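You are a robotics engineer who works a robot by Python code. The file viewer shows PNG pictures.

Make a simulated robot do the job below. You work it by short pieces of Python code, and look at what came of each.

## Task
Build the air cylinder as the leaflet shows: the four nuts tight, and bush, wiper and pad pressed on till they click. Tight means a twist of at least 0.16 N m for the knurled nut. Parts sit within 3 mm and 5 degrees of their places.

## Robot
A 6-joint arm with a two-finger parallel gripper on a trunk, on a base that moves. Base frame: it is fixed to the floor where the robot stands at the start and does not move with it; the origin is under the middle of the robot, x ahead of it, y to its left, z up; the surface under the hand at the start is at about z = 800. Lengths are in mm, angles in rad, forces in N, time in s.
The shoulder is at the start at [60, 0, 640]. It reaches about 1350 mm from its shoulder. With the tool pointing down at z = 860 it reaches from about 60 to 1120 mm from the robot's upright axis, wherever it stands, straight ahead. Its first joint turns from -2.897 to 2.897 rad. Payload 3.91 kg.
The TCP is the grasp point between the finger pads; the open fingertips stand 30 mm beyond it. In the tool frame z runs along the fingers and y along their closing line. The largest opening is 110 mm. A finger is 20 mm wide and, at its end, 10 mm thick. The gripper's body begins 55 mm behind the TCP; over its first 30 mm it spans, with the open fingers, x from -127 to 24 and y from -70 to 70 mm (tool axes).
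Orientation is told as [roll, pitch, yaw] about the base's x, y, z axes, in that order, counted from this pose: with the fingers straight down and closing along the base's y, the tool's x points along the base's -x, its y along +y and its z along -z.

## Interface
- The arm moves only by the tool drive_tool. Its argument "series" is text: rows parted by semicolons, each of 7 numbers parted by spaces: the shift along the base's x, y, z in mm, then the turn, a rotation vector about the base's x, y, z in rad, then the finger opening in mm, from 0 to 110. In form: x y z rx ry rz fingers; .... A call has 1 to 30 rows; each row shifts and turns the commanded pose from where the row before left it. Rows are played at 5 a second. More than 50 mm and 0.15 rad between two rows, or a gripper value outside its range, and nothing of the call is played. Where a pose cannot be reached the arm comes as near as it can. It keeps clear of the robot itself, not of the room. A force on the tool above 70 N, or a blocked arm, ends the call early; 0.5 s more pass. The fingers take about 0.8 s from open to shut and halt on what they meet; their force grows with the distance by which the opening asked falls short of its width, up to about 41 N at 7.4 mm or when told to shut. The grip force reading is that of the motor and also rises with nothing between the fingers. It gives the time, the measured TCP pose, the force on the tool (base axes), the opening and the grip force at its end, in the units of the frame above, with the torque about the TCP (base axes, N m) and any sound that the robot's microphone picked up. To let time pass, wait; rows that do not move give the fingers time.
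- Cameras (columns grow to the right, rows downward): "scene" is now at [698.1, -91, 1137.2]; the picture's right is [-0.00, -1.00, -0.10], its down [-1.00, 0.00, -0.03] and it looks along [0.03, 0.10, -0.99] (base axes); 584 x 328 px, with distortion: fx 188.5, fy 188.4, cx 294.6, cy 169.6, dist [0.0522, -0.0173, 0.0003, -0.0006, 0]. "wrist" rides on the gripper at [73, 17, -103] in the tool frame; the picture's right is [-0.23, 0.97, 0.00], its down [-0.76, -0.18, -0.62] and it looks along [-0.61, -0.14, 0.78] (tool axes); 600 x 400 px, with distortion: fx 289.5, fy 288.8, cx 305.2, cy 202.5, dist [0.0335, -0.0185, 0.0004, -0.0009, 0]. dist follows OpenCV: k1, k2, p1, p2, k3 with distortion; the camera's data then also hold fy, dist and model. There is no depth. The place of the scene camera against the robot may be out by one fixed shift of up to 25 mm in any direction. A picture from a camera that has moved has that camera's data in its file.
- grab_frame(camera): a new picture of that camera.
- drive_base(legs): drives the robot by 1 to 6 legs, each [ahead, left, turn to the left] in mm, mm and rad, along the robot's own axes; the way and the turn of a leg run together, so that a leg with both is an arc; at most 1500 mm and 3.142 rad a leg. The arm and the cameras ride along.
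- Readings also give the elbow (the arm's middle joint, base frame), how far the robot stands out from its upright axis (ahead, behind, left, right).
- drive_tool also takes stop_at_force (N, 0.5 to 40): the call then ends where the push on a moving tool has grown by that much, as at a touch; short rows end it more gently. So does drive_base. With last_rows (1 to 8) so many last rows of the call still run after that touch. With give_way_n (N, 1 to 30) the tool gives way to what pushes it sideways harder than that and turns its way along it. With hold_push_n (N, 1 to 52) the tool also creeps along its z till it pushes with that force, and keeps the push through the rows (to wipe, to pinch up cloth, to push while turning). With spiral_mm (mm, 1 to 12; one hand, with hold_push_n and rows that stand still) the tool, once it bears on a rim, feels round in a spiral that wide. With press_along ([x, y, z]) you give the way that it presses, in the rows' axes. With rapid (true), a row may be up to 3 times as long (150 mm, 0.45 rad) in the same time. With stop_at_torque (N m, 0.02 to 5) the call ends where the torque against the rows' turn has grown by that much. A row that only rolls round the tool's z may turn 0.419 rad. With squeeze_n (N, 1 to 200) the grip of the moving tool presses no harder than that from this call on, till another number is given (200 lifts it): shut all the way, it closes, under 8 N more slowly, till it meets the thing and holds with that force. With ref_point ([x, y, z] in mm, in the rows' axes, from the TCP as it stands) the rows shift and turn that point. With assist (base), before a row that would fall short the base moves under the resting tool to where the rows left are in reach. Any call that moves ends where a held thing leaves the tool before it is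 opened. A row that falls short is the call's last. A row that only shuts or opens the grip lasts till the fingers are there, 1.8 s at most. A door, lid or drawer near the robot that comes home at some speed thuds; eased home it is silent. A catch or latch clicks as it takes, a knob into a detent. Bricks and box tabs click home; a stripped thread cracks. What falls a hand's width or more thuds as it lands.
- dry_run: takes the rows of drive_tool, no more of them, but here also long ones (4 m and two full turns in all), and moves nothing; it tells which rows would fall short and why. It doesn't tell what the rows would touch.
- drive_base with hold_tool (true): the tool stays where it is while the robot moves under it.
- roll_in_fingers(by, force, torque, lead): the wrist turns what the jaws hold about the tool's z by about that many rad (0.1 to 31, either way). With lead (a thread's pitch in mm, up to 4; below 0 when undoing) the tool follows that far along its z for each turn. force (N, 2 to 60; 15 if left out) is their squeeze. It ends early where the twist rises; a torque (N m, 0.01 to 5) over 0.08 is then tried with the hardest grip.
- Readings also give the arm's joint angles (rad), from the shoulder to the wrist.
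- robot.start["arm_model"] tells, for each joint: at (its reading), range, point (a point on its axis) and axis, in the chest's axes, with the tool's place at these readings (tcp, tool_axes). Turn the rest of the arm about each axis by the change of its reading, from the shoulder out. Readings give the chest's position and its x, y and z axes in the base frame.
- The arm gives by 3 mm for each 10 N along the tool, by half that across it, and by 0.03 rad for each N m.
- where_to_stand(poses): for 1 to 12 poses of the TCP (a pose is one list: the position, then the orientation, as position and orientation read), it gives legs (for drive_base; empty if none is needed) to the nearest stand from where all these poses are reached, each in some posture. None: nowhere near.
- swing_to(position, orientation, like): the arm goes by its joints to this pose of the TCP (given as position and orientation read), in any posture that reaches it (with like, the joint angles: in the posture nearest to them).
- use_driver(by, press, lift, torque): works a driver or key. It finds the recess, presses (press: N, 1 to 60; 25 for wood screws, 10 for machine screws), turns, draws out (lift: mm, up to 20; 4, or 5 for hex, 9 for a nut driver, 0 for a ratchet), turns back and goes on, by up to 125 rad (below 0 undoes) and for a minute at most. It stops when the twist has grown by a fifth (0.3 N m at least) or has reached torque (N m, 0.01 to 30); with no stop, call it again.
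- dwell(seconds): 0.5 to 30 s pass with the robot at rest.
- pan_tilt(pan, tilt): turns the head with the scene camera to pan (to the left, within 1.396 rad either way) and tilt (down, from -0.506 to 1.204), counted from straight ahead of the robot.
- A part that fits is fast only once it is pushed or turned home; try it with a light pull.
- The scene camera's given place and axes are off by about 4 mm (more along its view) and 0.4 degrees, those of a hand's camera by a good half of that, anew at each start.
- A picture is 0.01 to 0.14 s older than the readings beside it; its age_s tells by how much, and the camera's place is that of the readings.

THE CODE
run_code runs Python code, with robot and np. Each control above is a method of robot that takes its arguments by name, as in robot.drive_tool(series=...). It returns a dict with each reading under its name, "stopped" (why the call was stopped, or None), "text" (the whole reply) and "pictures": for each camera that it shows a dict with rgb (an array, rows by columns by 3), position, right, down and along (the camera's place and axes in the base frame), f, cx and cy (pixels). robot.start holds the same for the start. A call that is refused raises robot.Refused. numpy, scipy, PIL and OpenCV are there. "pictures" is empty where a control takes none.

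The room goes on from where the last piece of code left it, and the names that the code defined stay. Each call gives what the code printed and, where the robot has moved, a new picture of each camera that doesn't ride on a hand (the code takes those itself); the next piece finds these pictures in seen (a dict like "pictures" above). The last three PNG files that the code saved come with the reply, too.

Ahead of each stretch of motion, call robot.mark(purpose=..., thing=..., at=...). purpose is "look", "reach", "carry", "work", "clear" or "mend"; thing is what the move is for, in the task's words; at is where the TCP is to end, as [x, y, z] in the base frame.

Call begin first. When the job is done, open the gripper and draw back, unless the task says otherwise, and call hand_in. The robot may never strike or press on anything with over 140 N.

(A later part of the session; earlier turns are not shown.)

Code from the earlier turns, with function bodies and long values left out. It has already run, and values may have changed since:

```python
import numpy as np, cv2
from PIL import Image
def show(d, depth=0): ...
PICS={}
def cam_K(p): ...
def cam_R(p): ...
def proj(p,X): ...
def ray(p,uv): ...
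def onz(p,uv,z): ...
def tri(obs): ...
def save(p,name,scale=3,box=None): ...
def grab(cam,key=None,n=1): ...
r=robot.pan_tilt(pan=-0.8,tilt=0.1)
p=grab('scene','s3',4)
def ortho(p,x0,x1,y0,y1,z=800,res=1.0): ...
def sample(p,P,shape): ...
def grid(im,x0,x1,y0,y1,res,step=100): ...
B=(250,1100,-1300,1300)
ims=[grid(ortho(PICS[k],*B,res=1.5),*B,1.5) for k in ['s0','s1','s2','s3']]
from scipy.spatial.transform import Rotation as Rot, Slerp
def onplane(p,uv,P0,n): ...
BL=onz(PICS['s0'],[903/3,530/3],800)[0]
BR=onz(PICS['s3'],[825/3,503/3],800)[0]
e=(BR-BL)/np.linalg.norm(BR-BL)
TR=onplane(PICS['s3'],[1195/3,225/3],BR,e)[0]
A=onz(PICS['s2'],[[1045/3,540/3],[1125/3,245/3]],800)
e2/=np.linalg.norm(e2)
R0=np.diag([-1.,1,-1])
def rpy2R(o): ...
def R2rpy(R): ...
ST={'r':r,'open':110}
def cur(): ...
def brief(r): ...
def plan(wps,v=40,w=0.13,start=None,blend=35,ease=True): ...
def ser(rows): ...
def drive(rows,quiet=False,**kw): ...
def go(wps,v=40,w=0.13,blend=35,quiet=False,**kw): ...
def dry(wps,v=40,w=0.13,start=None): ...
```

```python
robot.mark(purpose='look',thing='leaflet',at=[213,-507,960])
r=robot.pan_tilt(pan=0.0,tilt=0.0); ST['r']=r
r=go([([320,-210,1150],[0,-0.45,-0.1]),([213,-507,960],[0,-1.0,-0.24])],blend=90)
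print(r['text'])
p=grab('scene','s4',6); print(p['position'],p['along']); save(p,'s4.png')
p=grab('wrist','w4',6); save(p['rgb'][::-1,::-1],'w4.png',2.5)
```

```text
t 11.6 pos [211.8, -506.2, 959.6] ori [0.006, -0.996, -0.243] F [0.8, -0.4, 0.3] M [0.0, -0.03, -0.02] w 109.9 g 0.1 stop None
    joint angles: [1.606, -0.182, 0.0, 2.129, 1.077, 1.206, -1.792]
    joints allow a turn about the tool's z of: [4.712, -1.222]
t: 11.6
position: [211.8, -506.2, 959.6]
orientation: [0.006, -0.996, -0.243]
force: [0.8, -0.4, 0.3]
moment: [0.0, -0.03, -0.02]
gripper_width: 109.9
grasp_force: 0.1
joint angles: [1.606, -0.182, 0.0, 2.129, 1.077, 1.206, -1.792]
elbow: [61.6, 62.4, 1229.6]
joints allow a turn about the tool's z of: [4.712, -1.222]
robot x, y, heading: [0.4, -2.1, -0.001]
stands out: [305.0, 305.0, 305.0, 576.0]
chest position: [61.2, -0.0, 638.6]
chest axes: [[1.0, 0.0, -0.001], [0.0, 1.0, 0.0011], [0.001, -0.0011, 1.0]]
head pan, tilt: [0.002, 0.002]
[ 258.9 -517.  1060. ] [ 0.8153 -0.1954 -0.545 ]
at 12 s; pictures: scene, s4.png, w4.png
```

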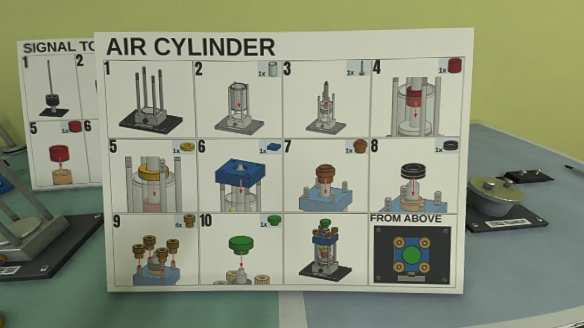

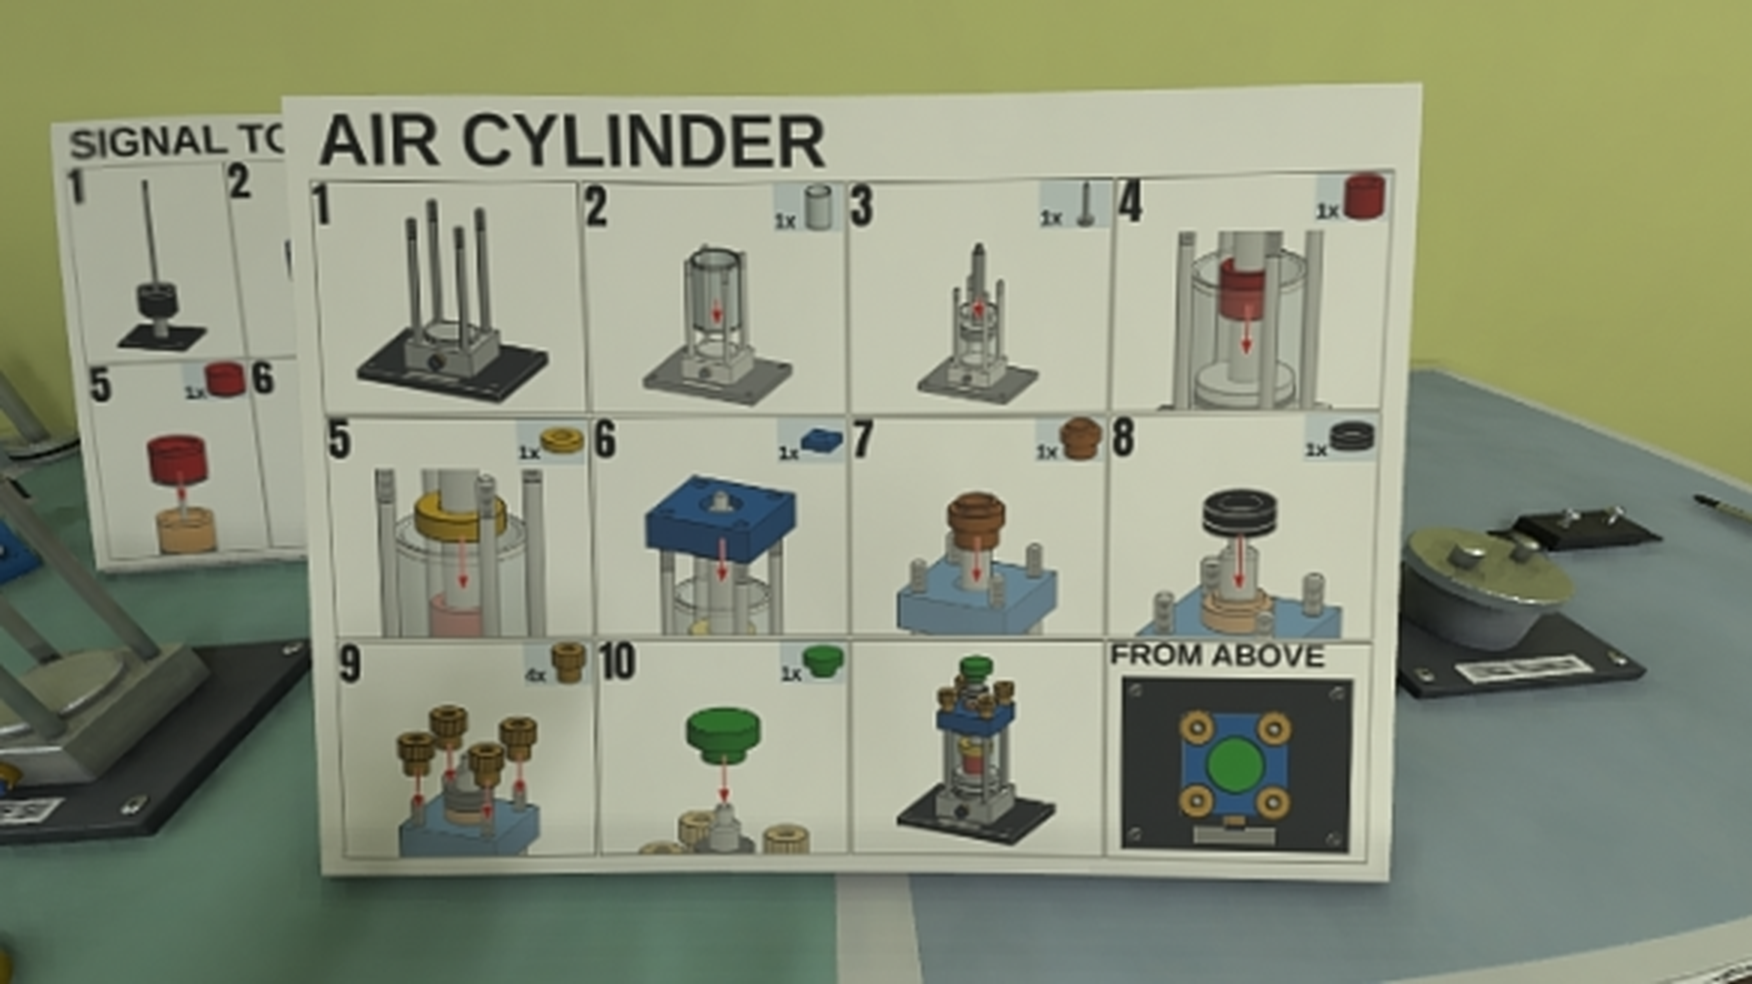

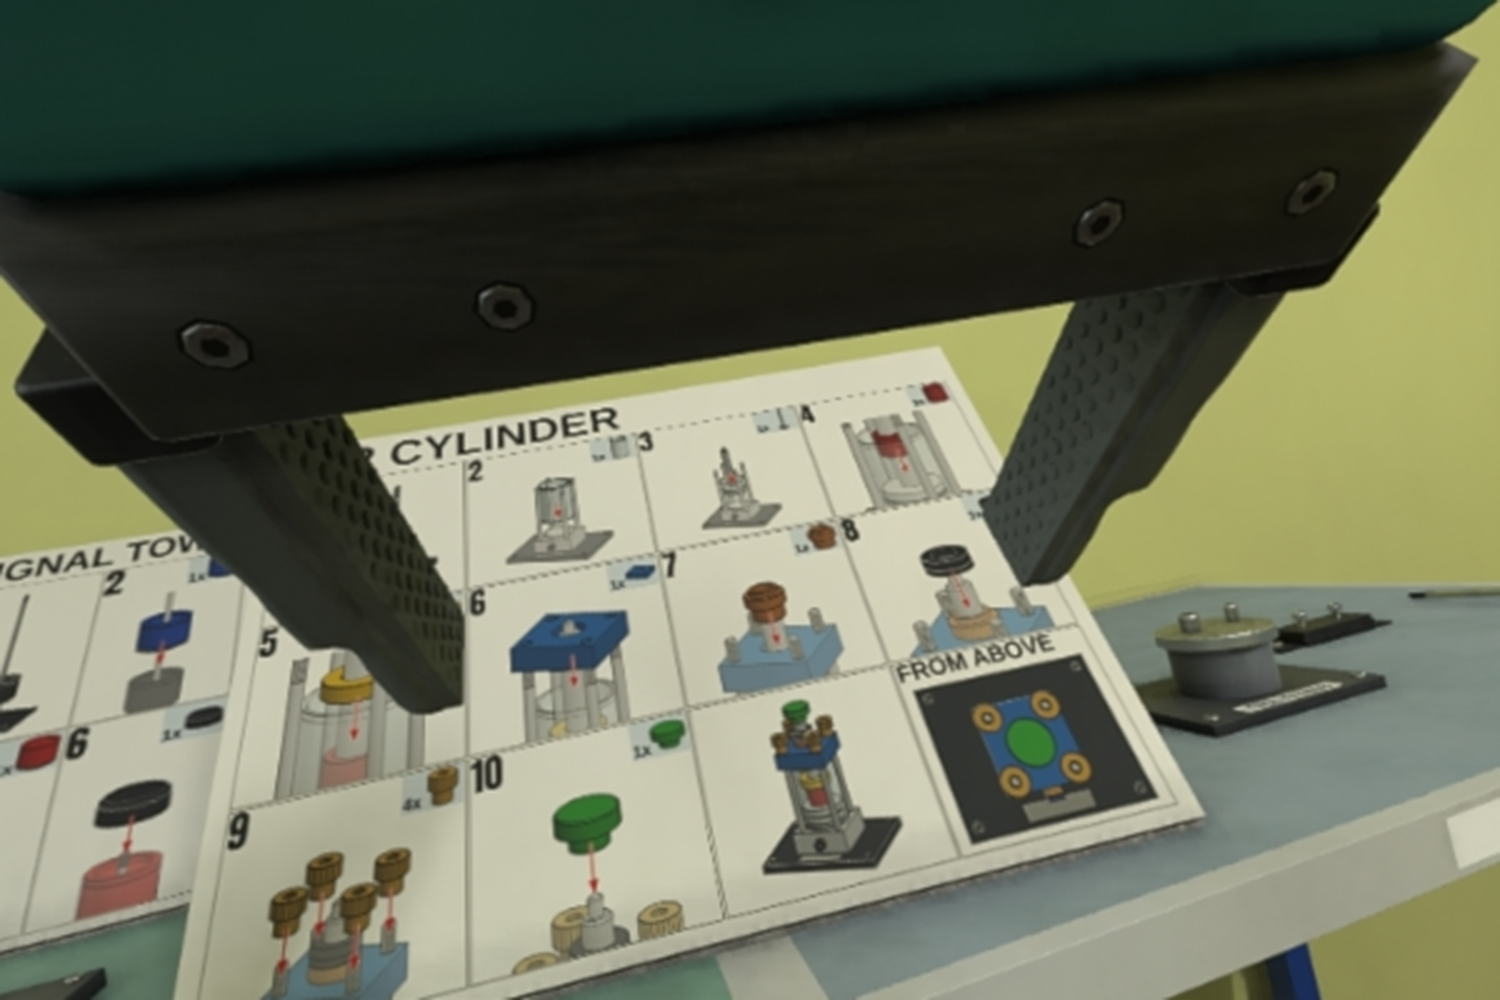

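```python
p=grab('scene','s4',16)
save(p,'a.png',9,(100,55,290,140)); save(p,'b.png',9,(280,55,470,215)); save(p,'c.png',9,(100,135,290,295))
```

```text
at 12 s; pictures: a.png, b.png, c.png
```

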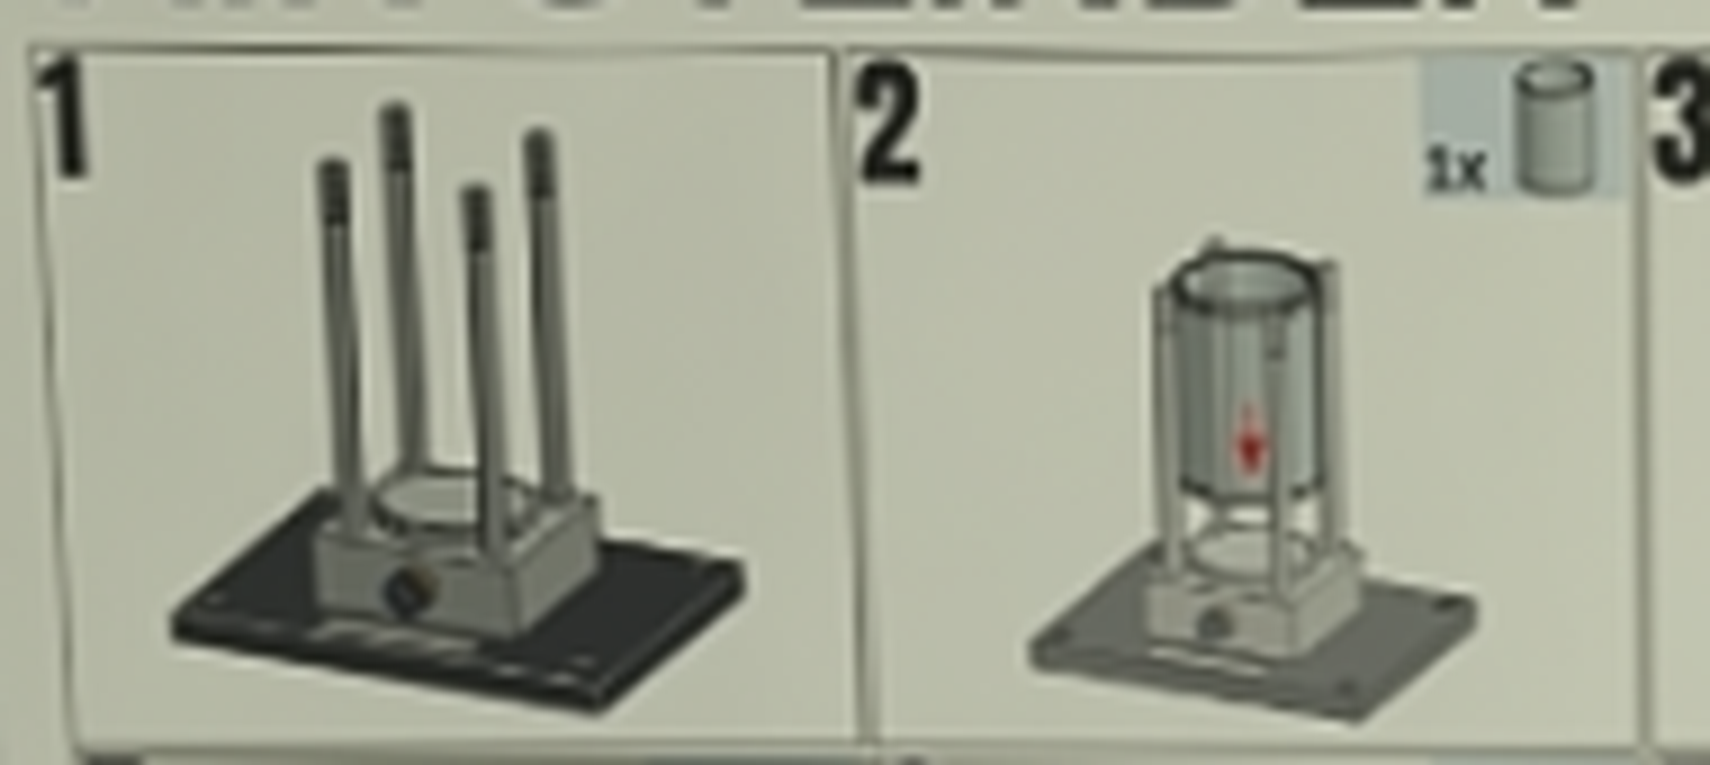

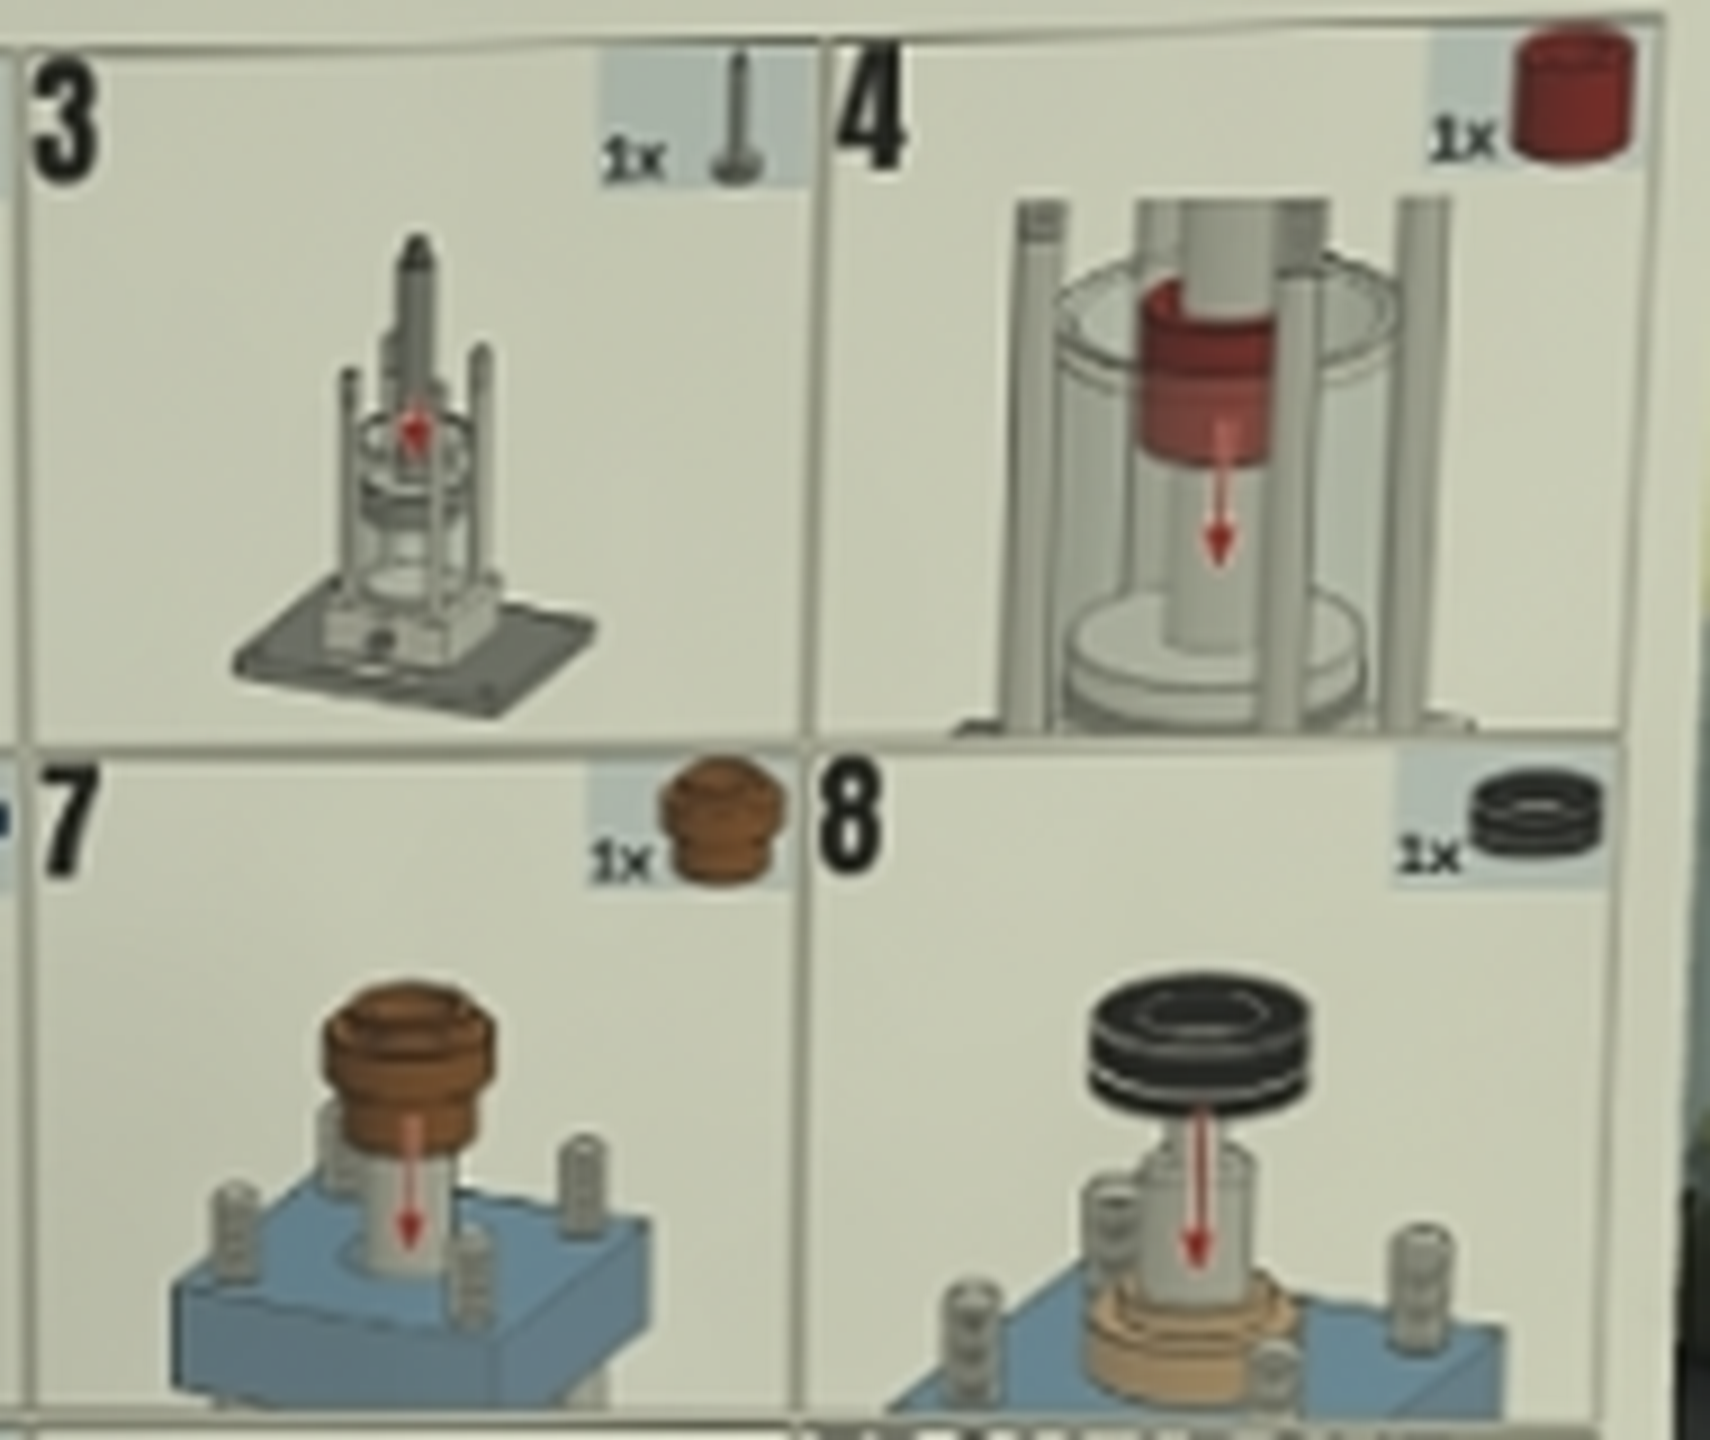

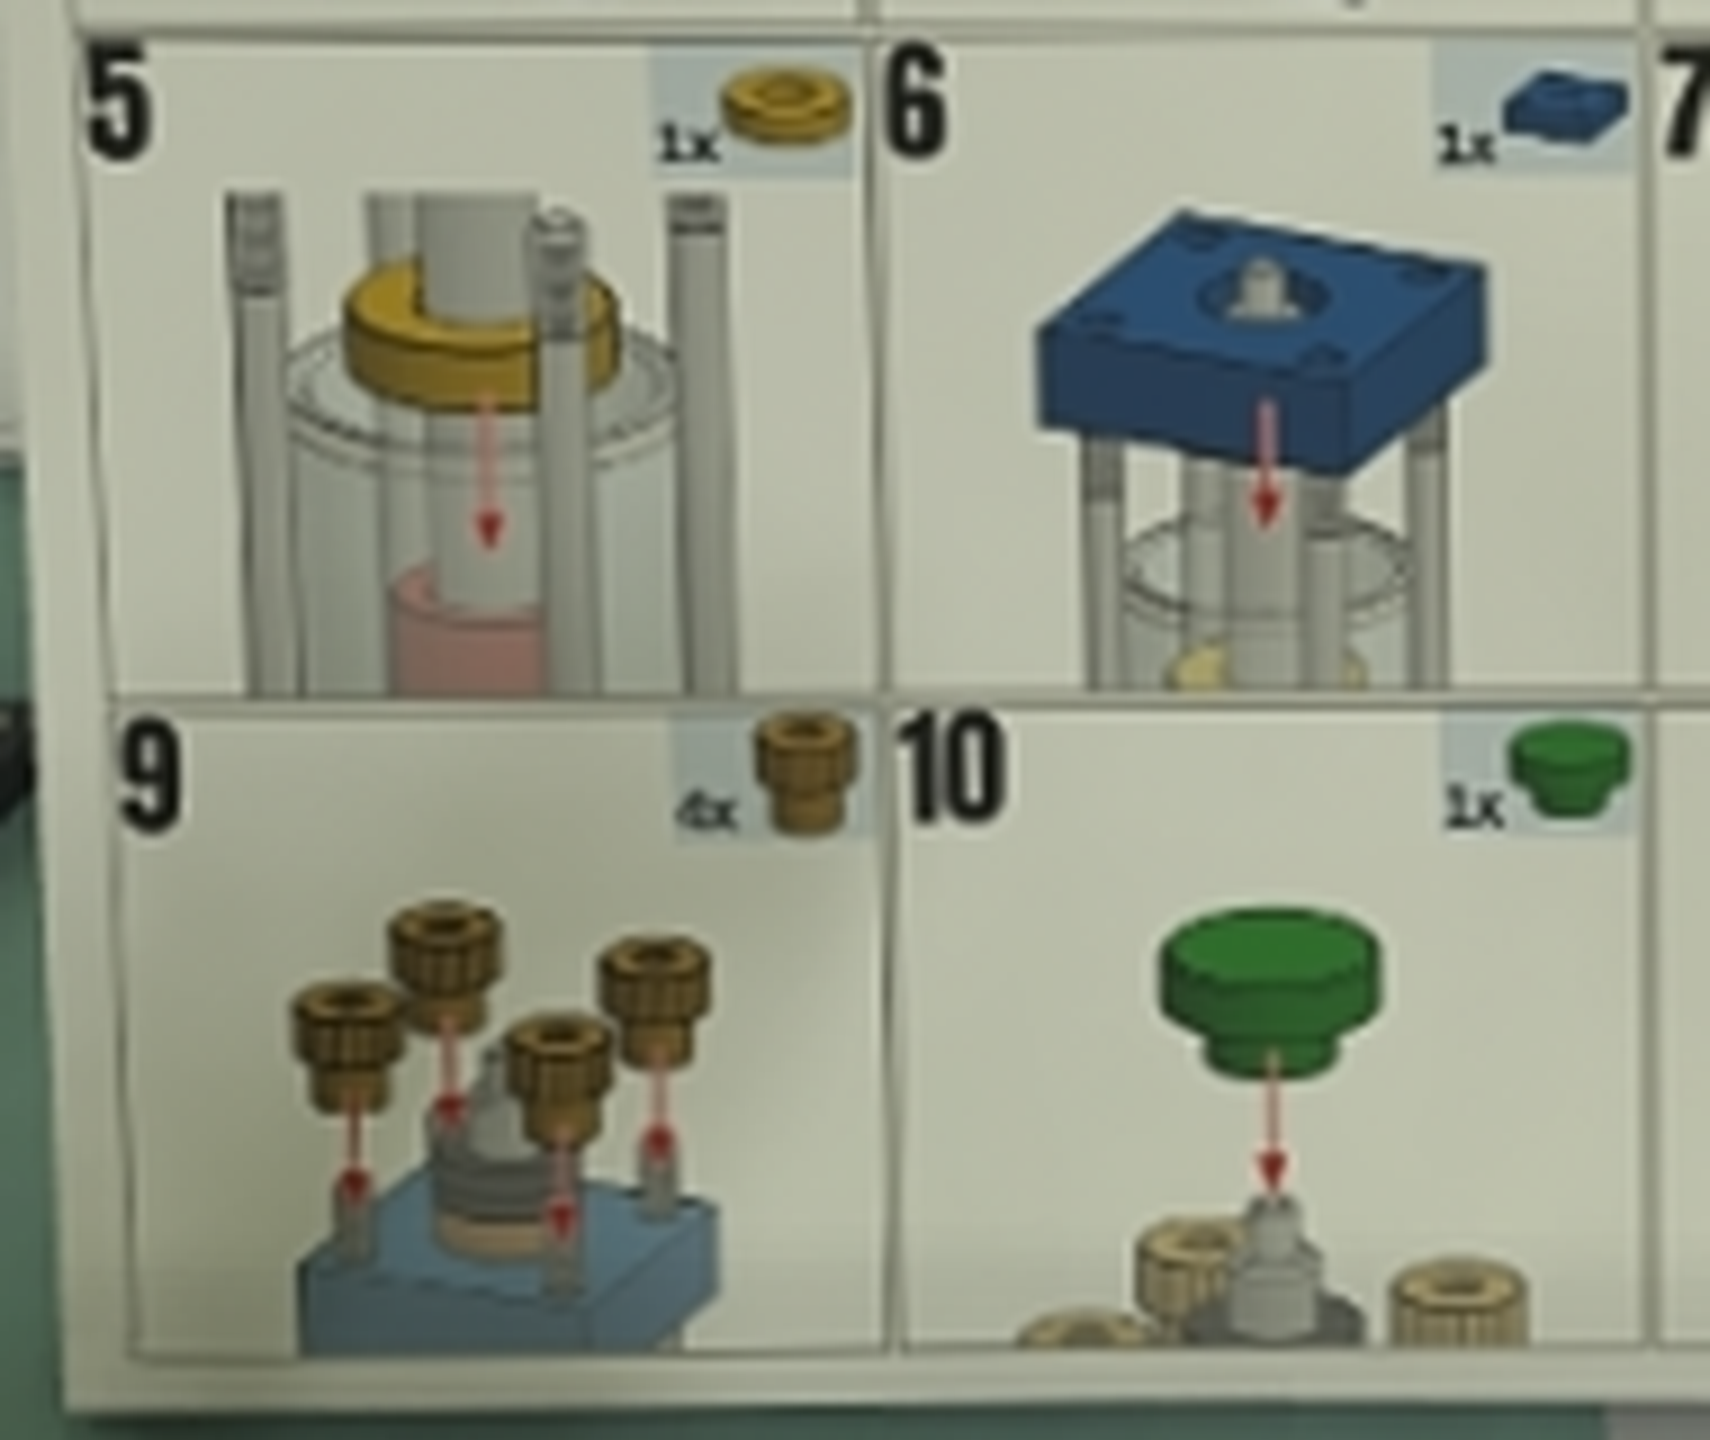

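```python
save(PICS['s4'],'a.png',9,(280,210,470,295))
dry([([250,-480,1250],[0,-0.5,-0.24]),([600,-480,1350],[0,0,-0.12])])
dry([([250,-400,1250],[0,-0.5,-0.24]),([600,-100,1400],[0,0,-0.12])])
```

```text
19 rows
would fall short: row 16, 17, 18, 19 (row 16: joint 5 at its end (1 is at the shoulder); short by 19.0 mm and 0.035 rad; no clear posture reaches the last pose from here; with assist the robot looks for a place from which the rows are in reach)
22 rows
would fall short: row 19, 20, 21, 22 (row 19: joint 5 at its end (1 is at the shoulder); short by 42.0 mm and 0.052 rad; no clear posture reaches the last pose from here; it does with the tool turned by [0.332, -0.419, 0.0] rad about the base axes; with assist the robot looks for a place from which the rows are in reach)
at 12 s; pictures: scene, a.png
```

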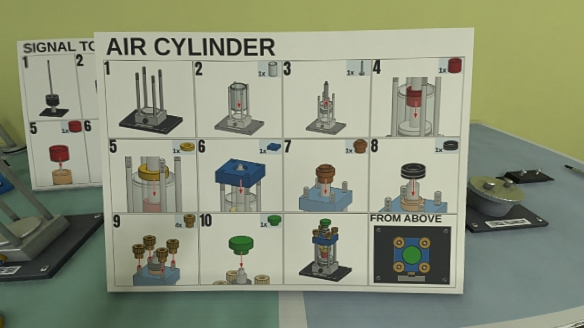

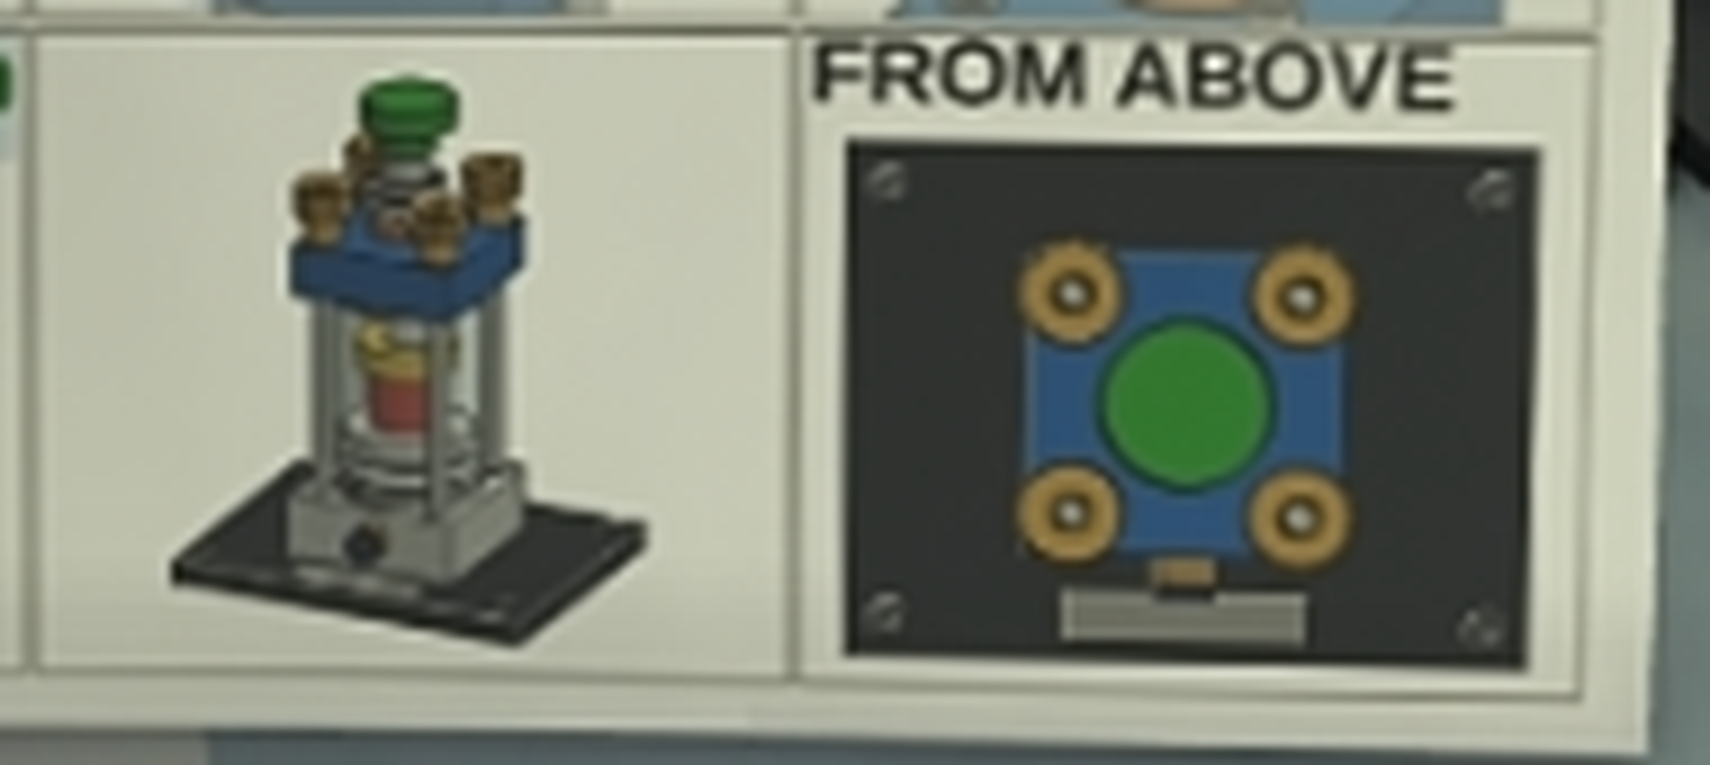

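```python
save(PICS['s2'],'a.png',9,(170,40,300,220)); save(PICS['w0'],'b.png',10,(20,170,120,240)); save(PICS['s3'],'c.png',9,(280,100,430,260))
print(onz(PICS['s2'],[598/3,187/3],880), onz(PICS['w0'],[135/2.5,510/2.5],820))
```

```text
[[1032.69777957  825.07686802  880.        ]] [[ 730.34331732 -589.7013898   820.        ]]
at 12 s; pictures: a.png, b.png, c.png
```

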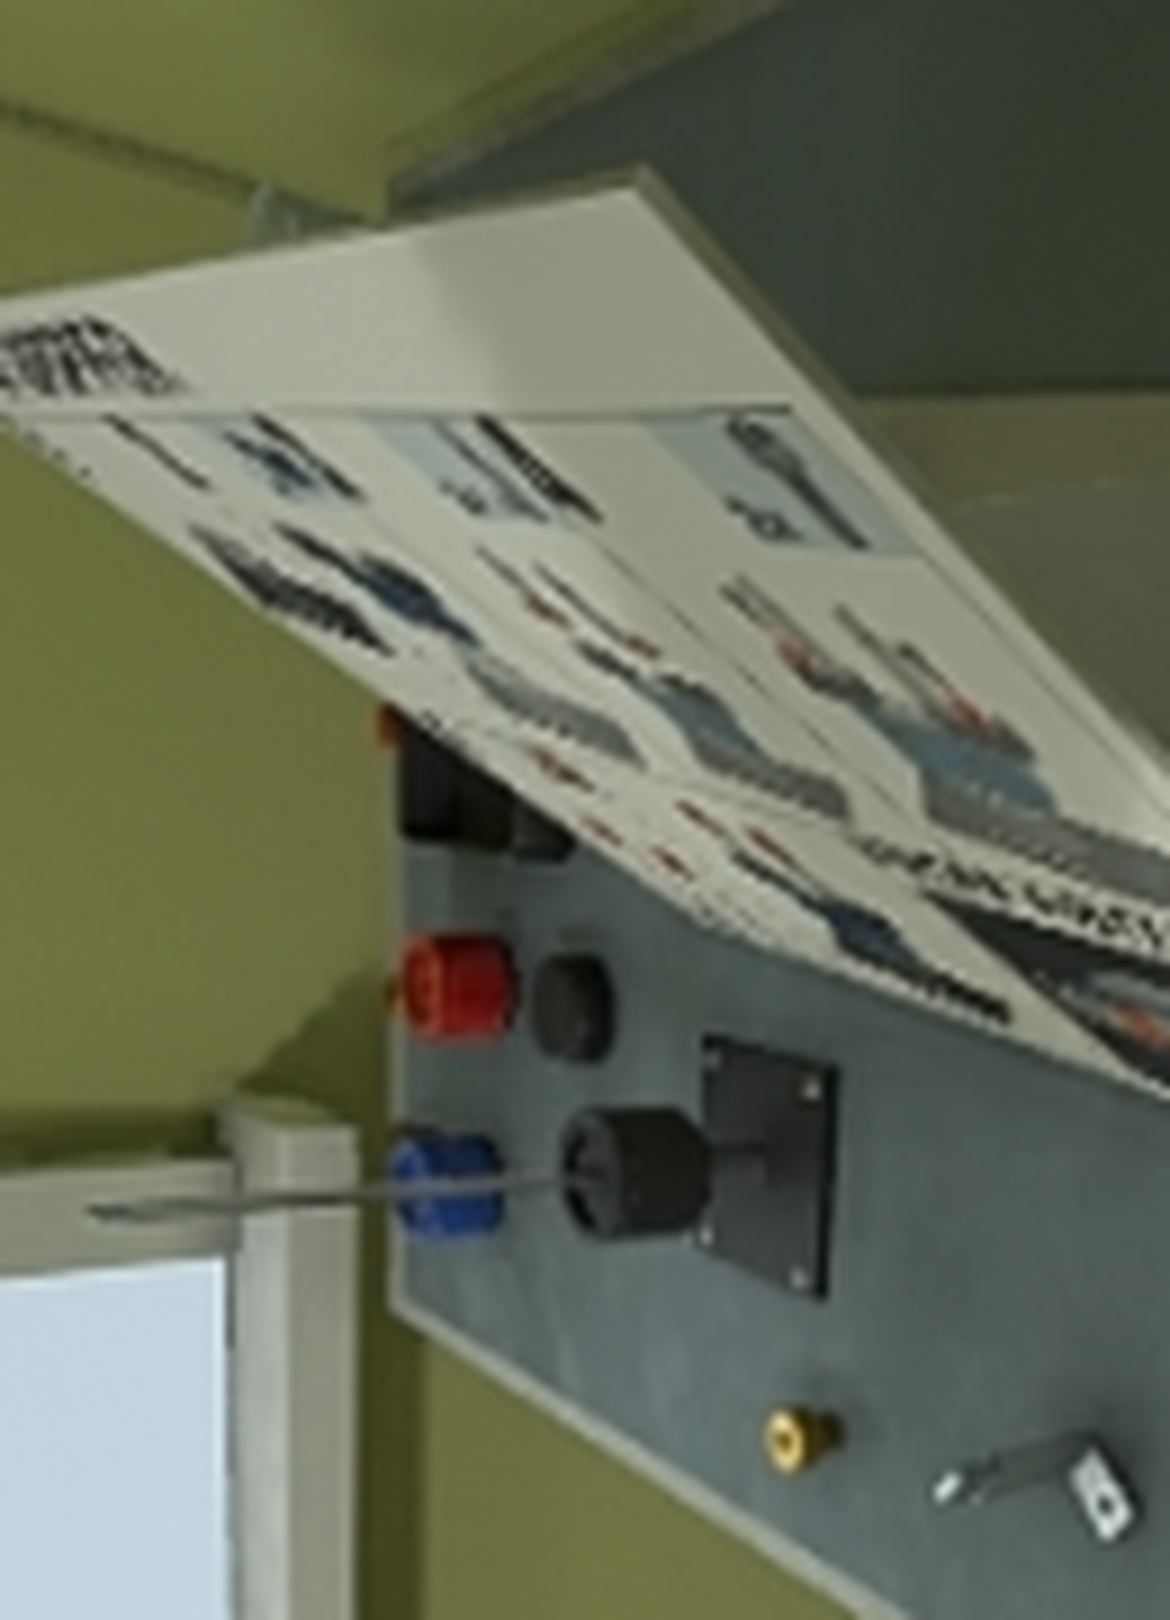

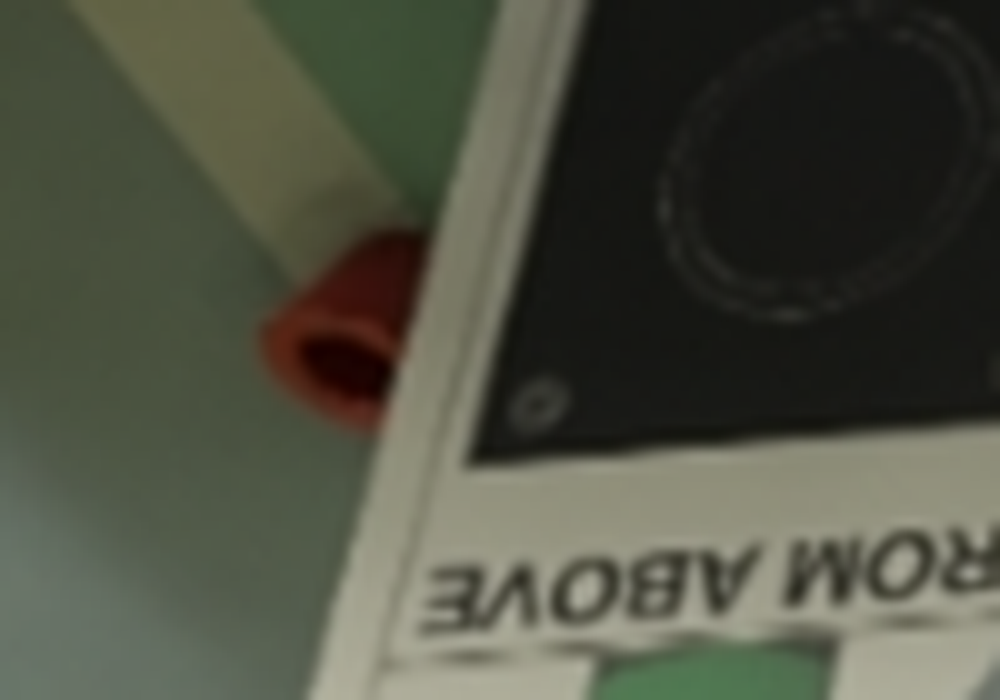

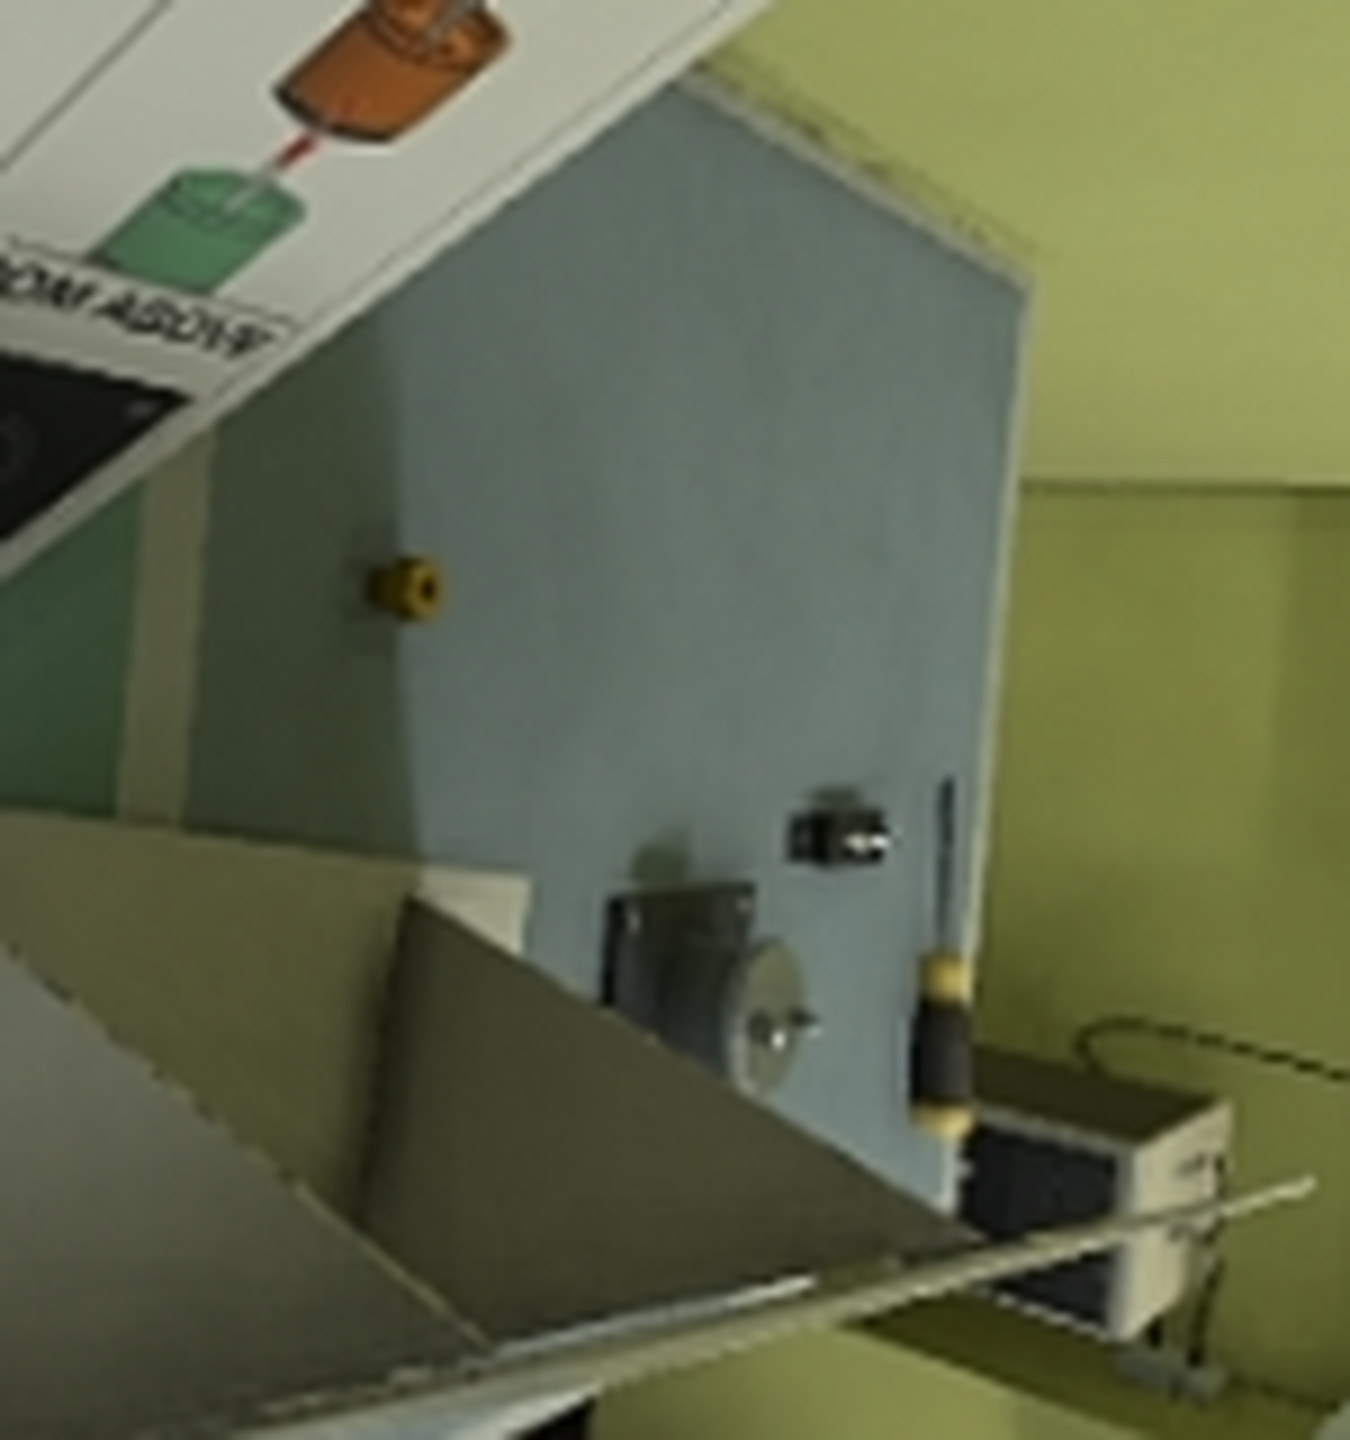

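```python
W=[([260,-490,1190],[0,-0.6,-0.24]),([600,-480,1230],[0,-0.1,-0.12])]
r=dry(W)
if 'every row' in r['text']:
    robot.mark(purpose='look',thing='parts on the bench',at=[600,-480,1230])
    r=go(W,blend=100)
    p=grab('scene','s5',6); print(p['position'],p['along']); save(p,'s5.png')
    p=grab('wrist','w5',6); save(p['rgb'][::-1,::-1],'w5.png',2.5)
```

```text
17 rows
every row is in reach
t 16.2 pos [598.8, -482.3, 1232.8] ori [-0.003, -0.109, -0.118] F [-0.7, 0.3, -0.7] M [-0.01, -0.01, 0.01] w 109.9 g 0.1 stop None
    joint angles: [0.749, 0.274, 0.0, 0.929, 0.063, 1.847, -0.611]
    joints allow a turn about the tool's z of: [3.142, -1.92]
[ 705.6 -494.1 1256.9] [ 0.1053 -0.0157 -0.9943]
at 16 s; pictures: scene, s5.png, w5.png
```

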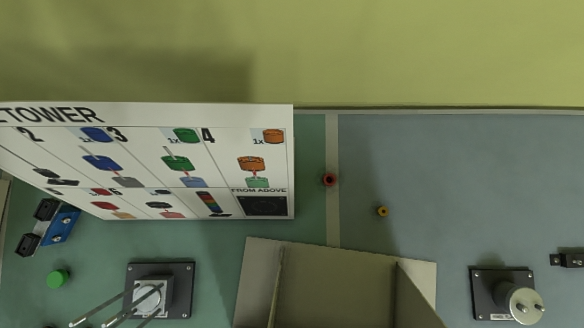

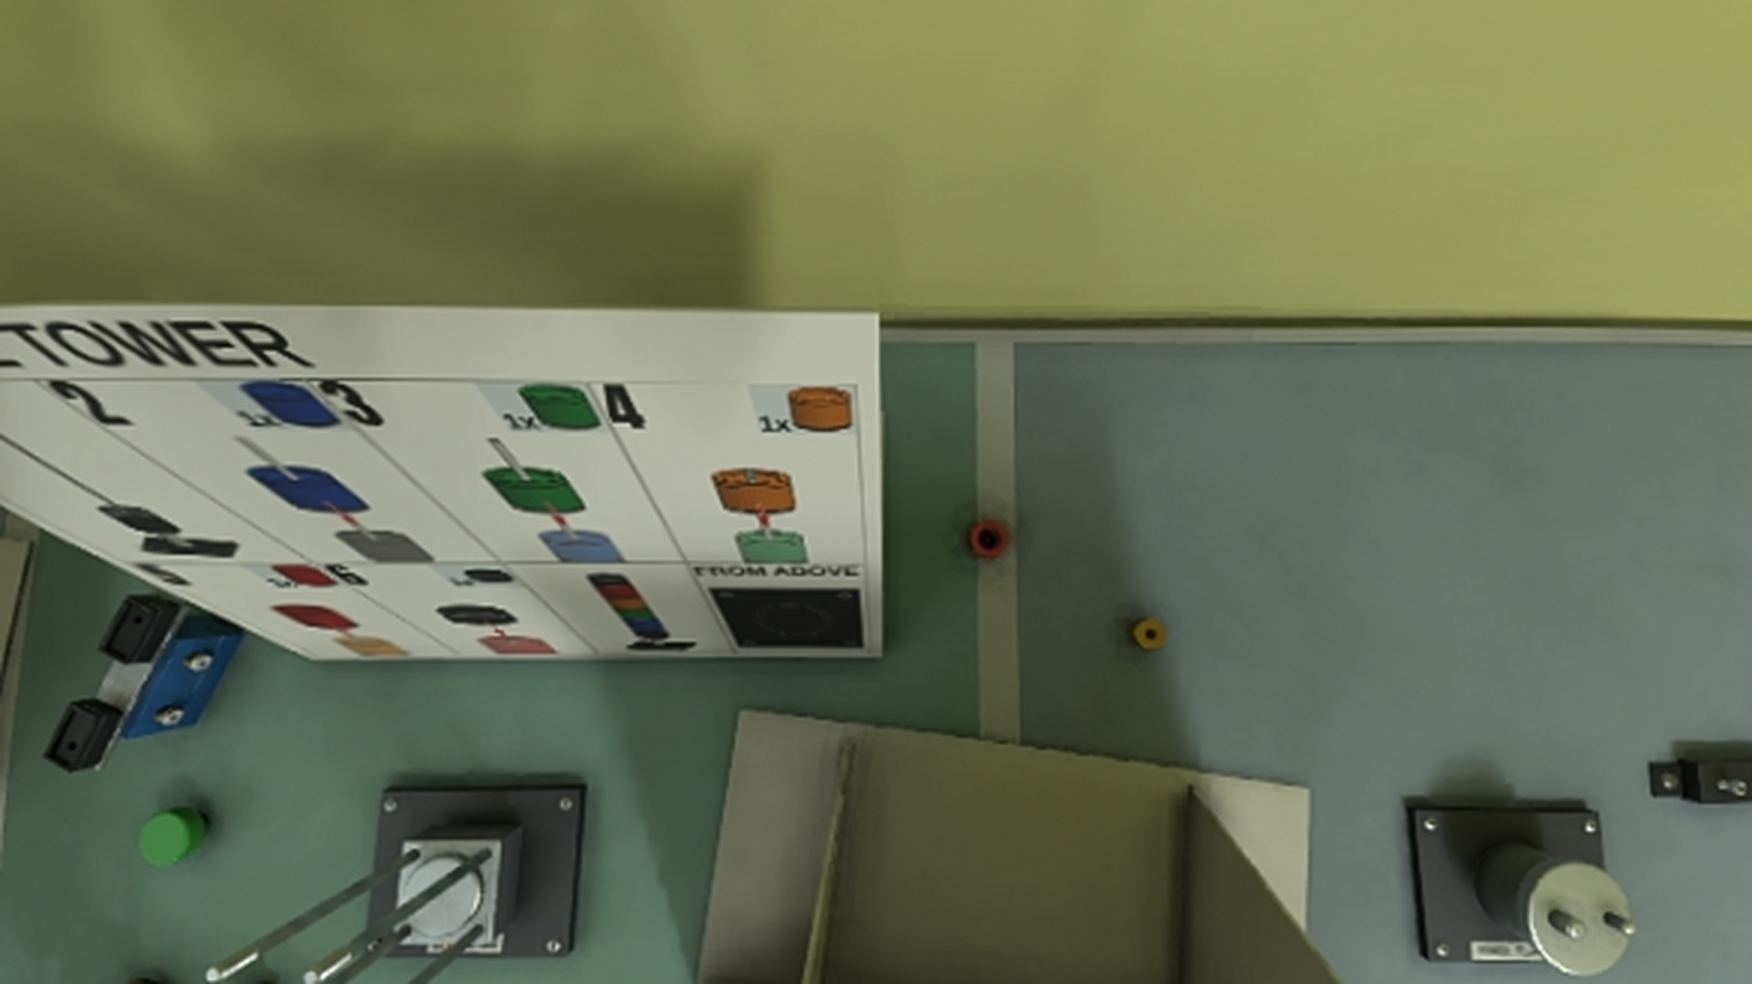

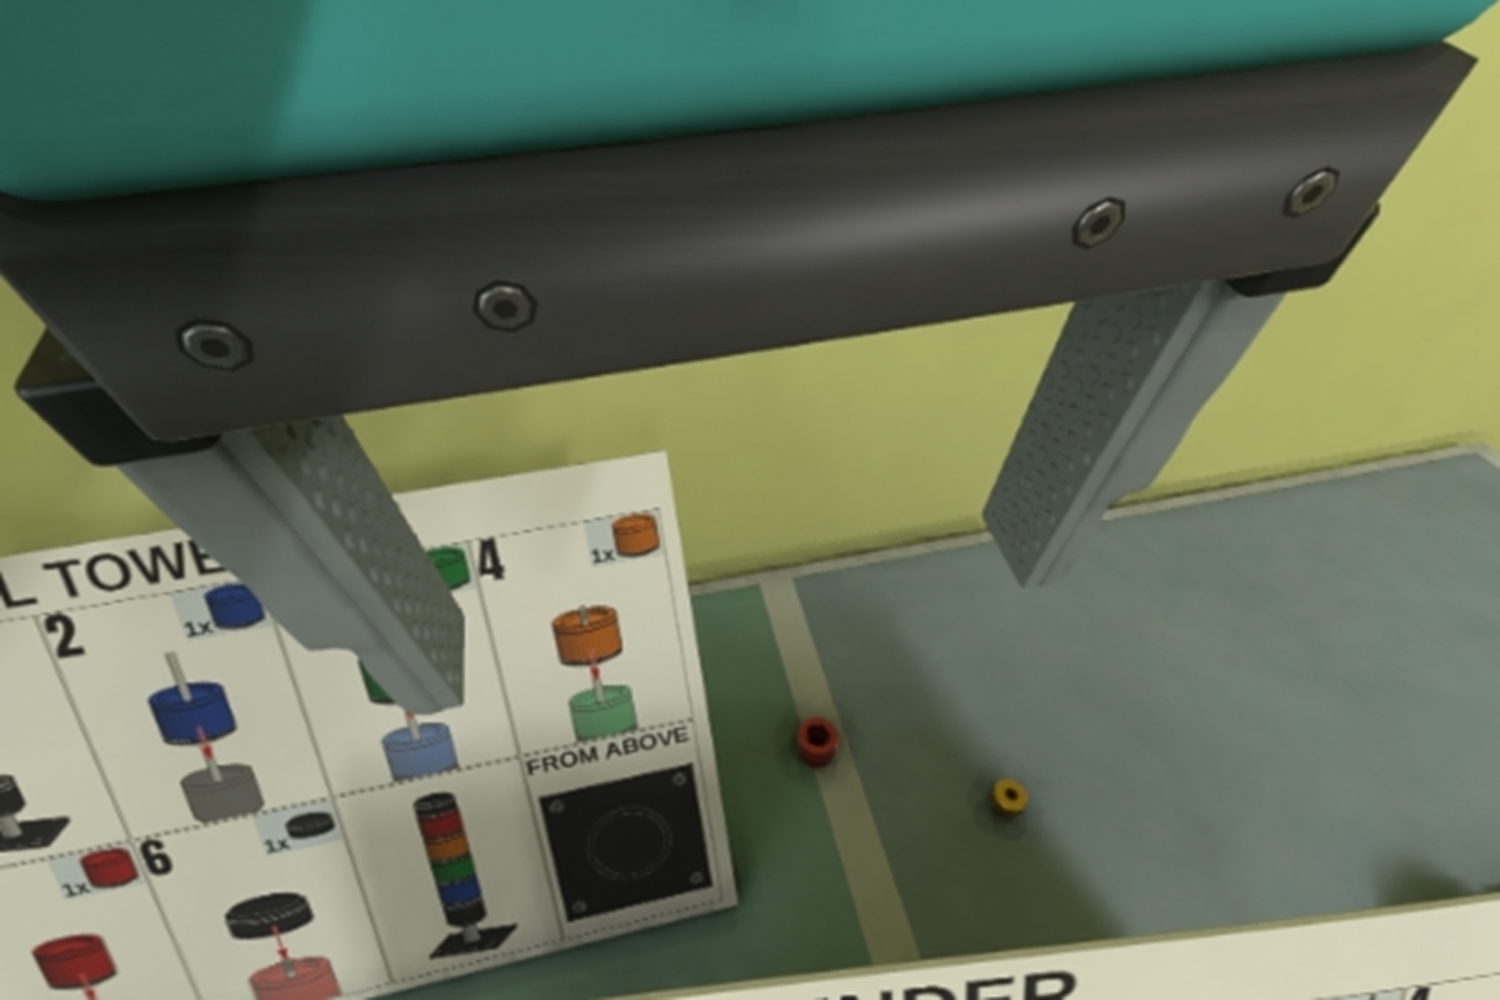

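```python
def top_over(p,uv,xy):
    v=ray(p,uv)[0]; o=np.array(p['position']); d=np.array(xy)-o[:2]; t=(d@v[:2])/(v[:2]@v[:2]); return o+v*t
print('signal rod top',top_over(PICS['s2'],[540/3,523/3],[617,570]))
print('piston rod',onz(PICS['s0'],[540/3,122/3],820))
W=[([640,0,1235],[0,-0.1,-0.05]),([720,580,1235],[0,-0.1,0])]
r=dry(W,v=45)
if 'every row' in r['text']:
    robot.mark(purpose='look',thing='tube and nuts',at=[720,580,1235])
    r=go(W,v=45,blend=100)
    p=grab('scene','s6',6); print(p['position'],p['along']); save(p,'s6.png')
    p=grab('wrist','w6',6); save(p['rgb'][::-1,::-1],'w6.png',2.5)
```

```text
signal rod top [ 619.40564135  570.26305933 1033.49556799]
piston rod [[935.44264353 143.69573111 820.        ]]
26 rows
would fall short: row 23, 24, 25, 26 (row 23: joint 5 at its end (1 is at the shoulder); short by 10.0 mm and 0.0 rad; no clear posture reaches the last pose from here; it does with the base 141.0 mm ahead and 141.0 to the left; with assist the robot looks for a place from which the rows are in reach)
at 16 s; pictures: scene
```

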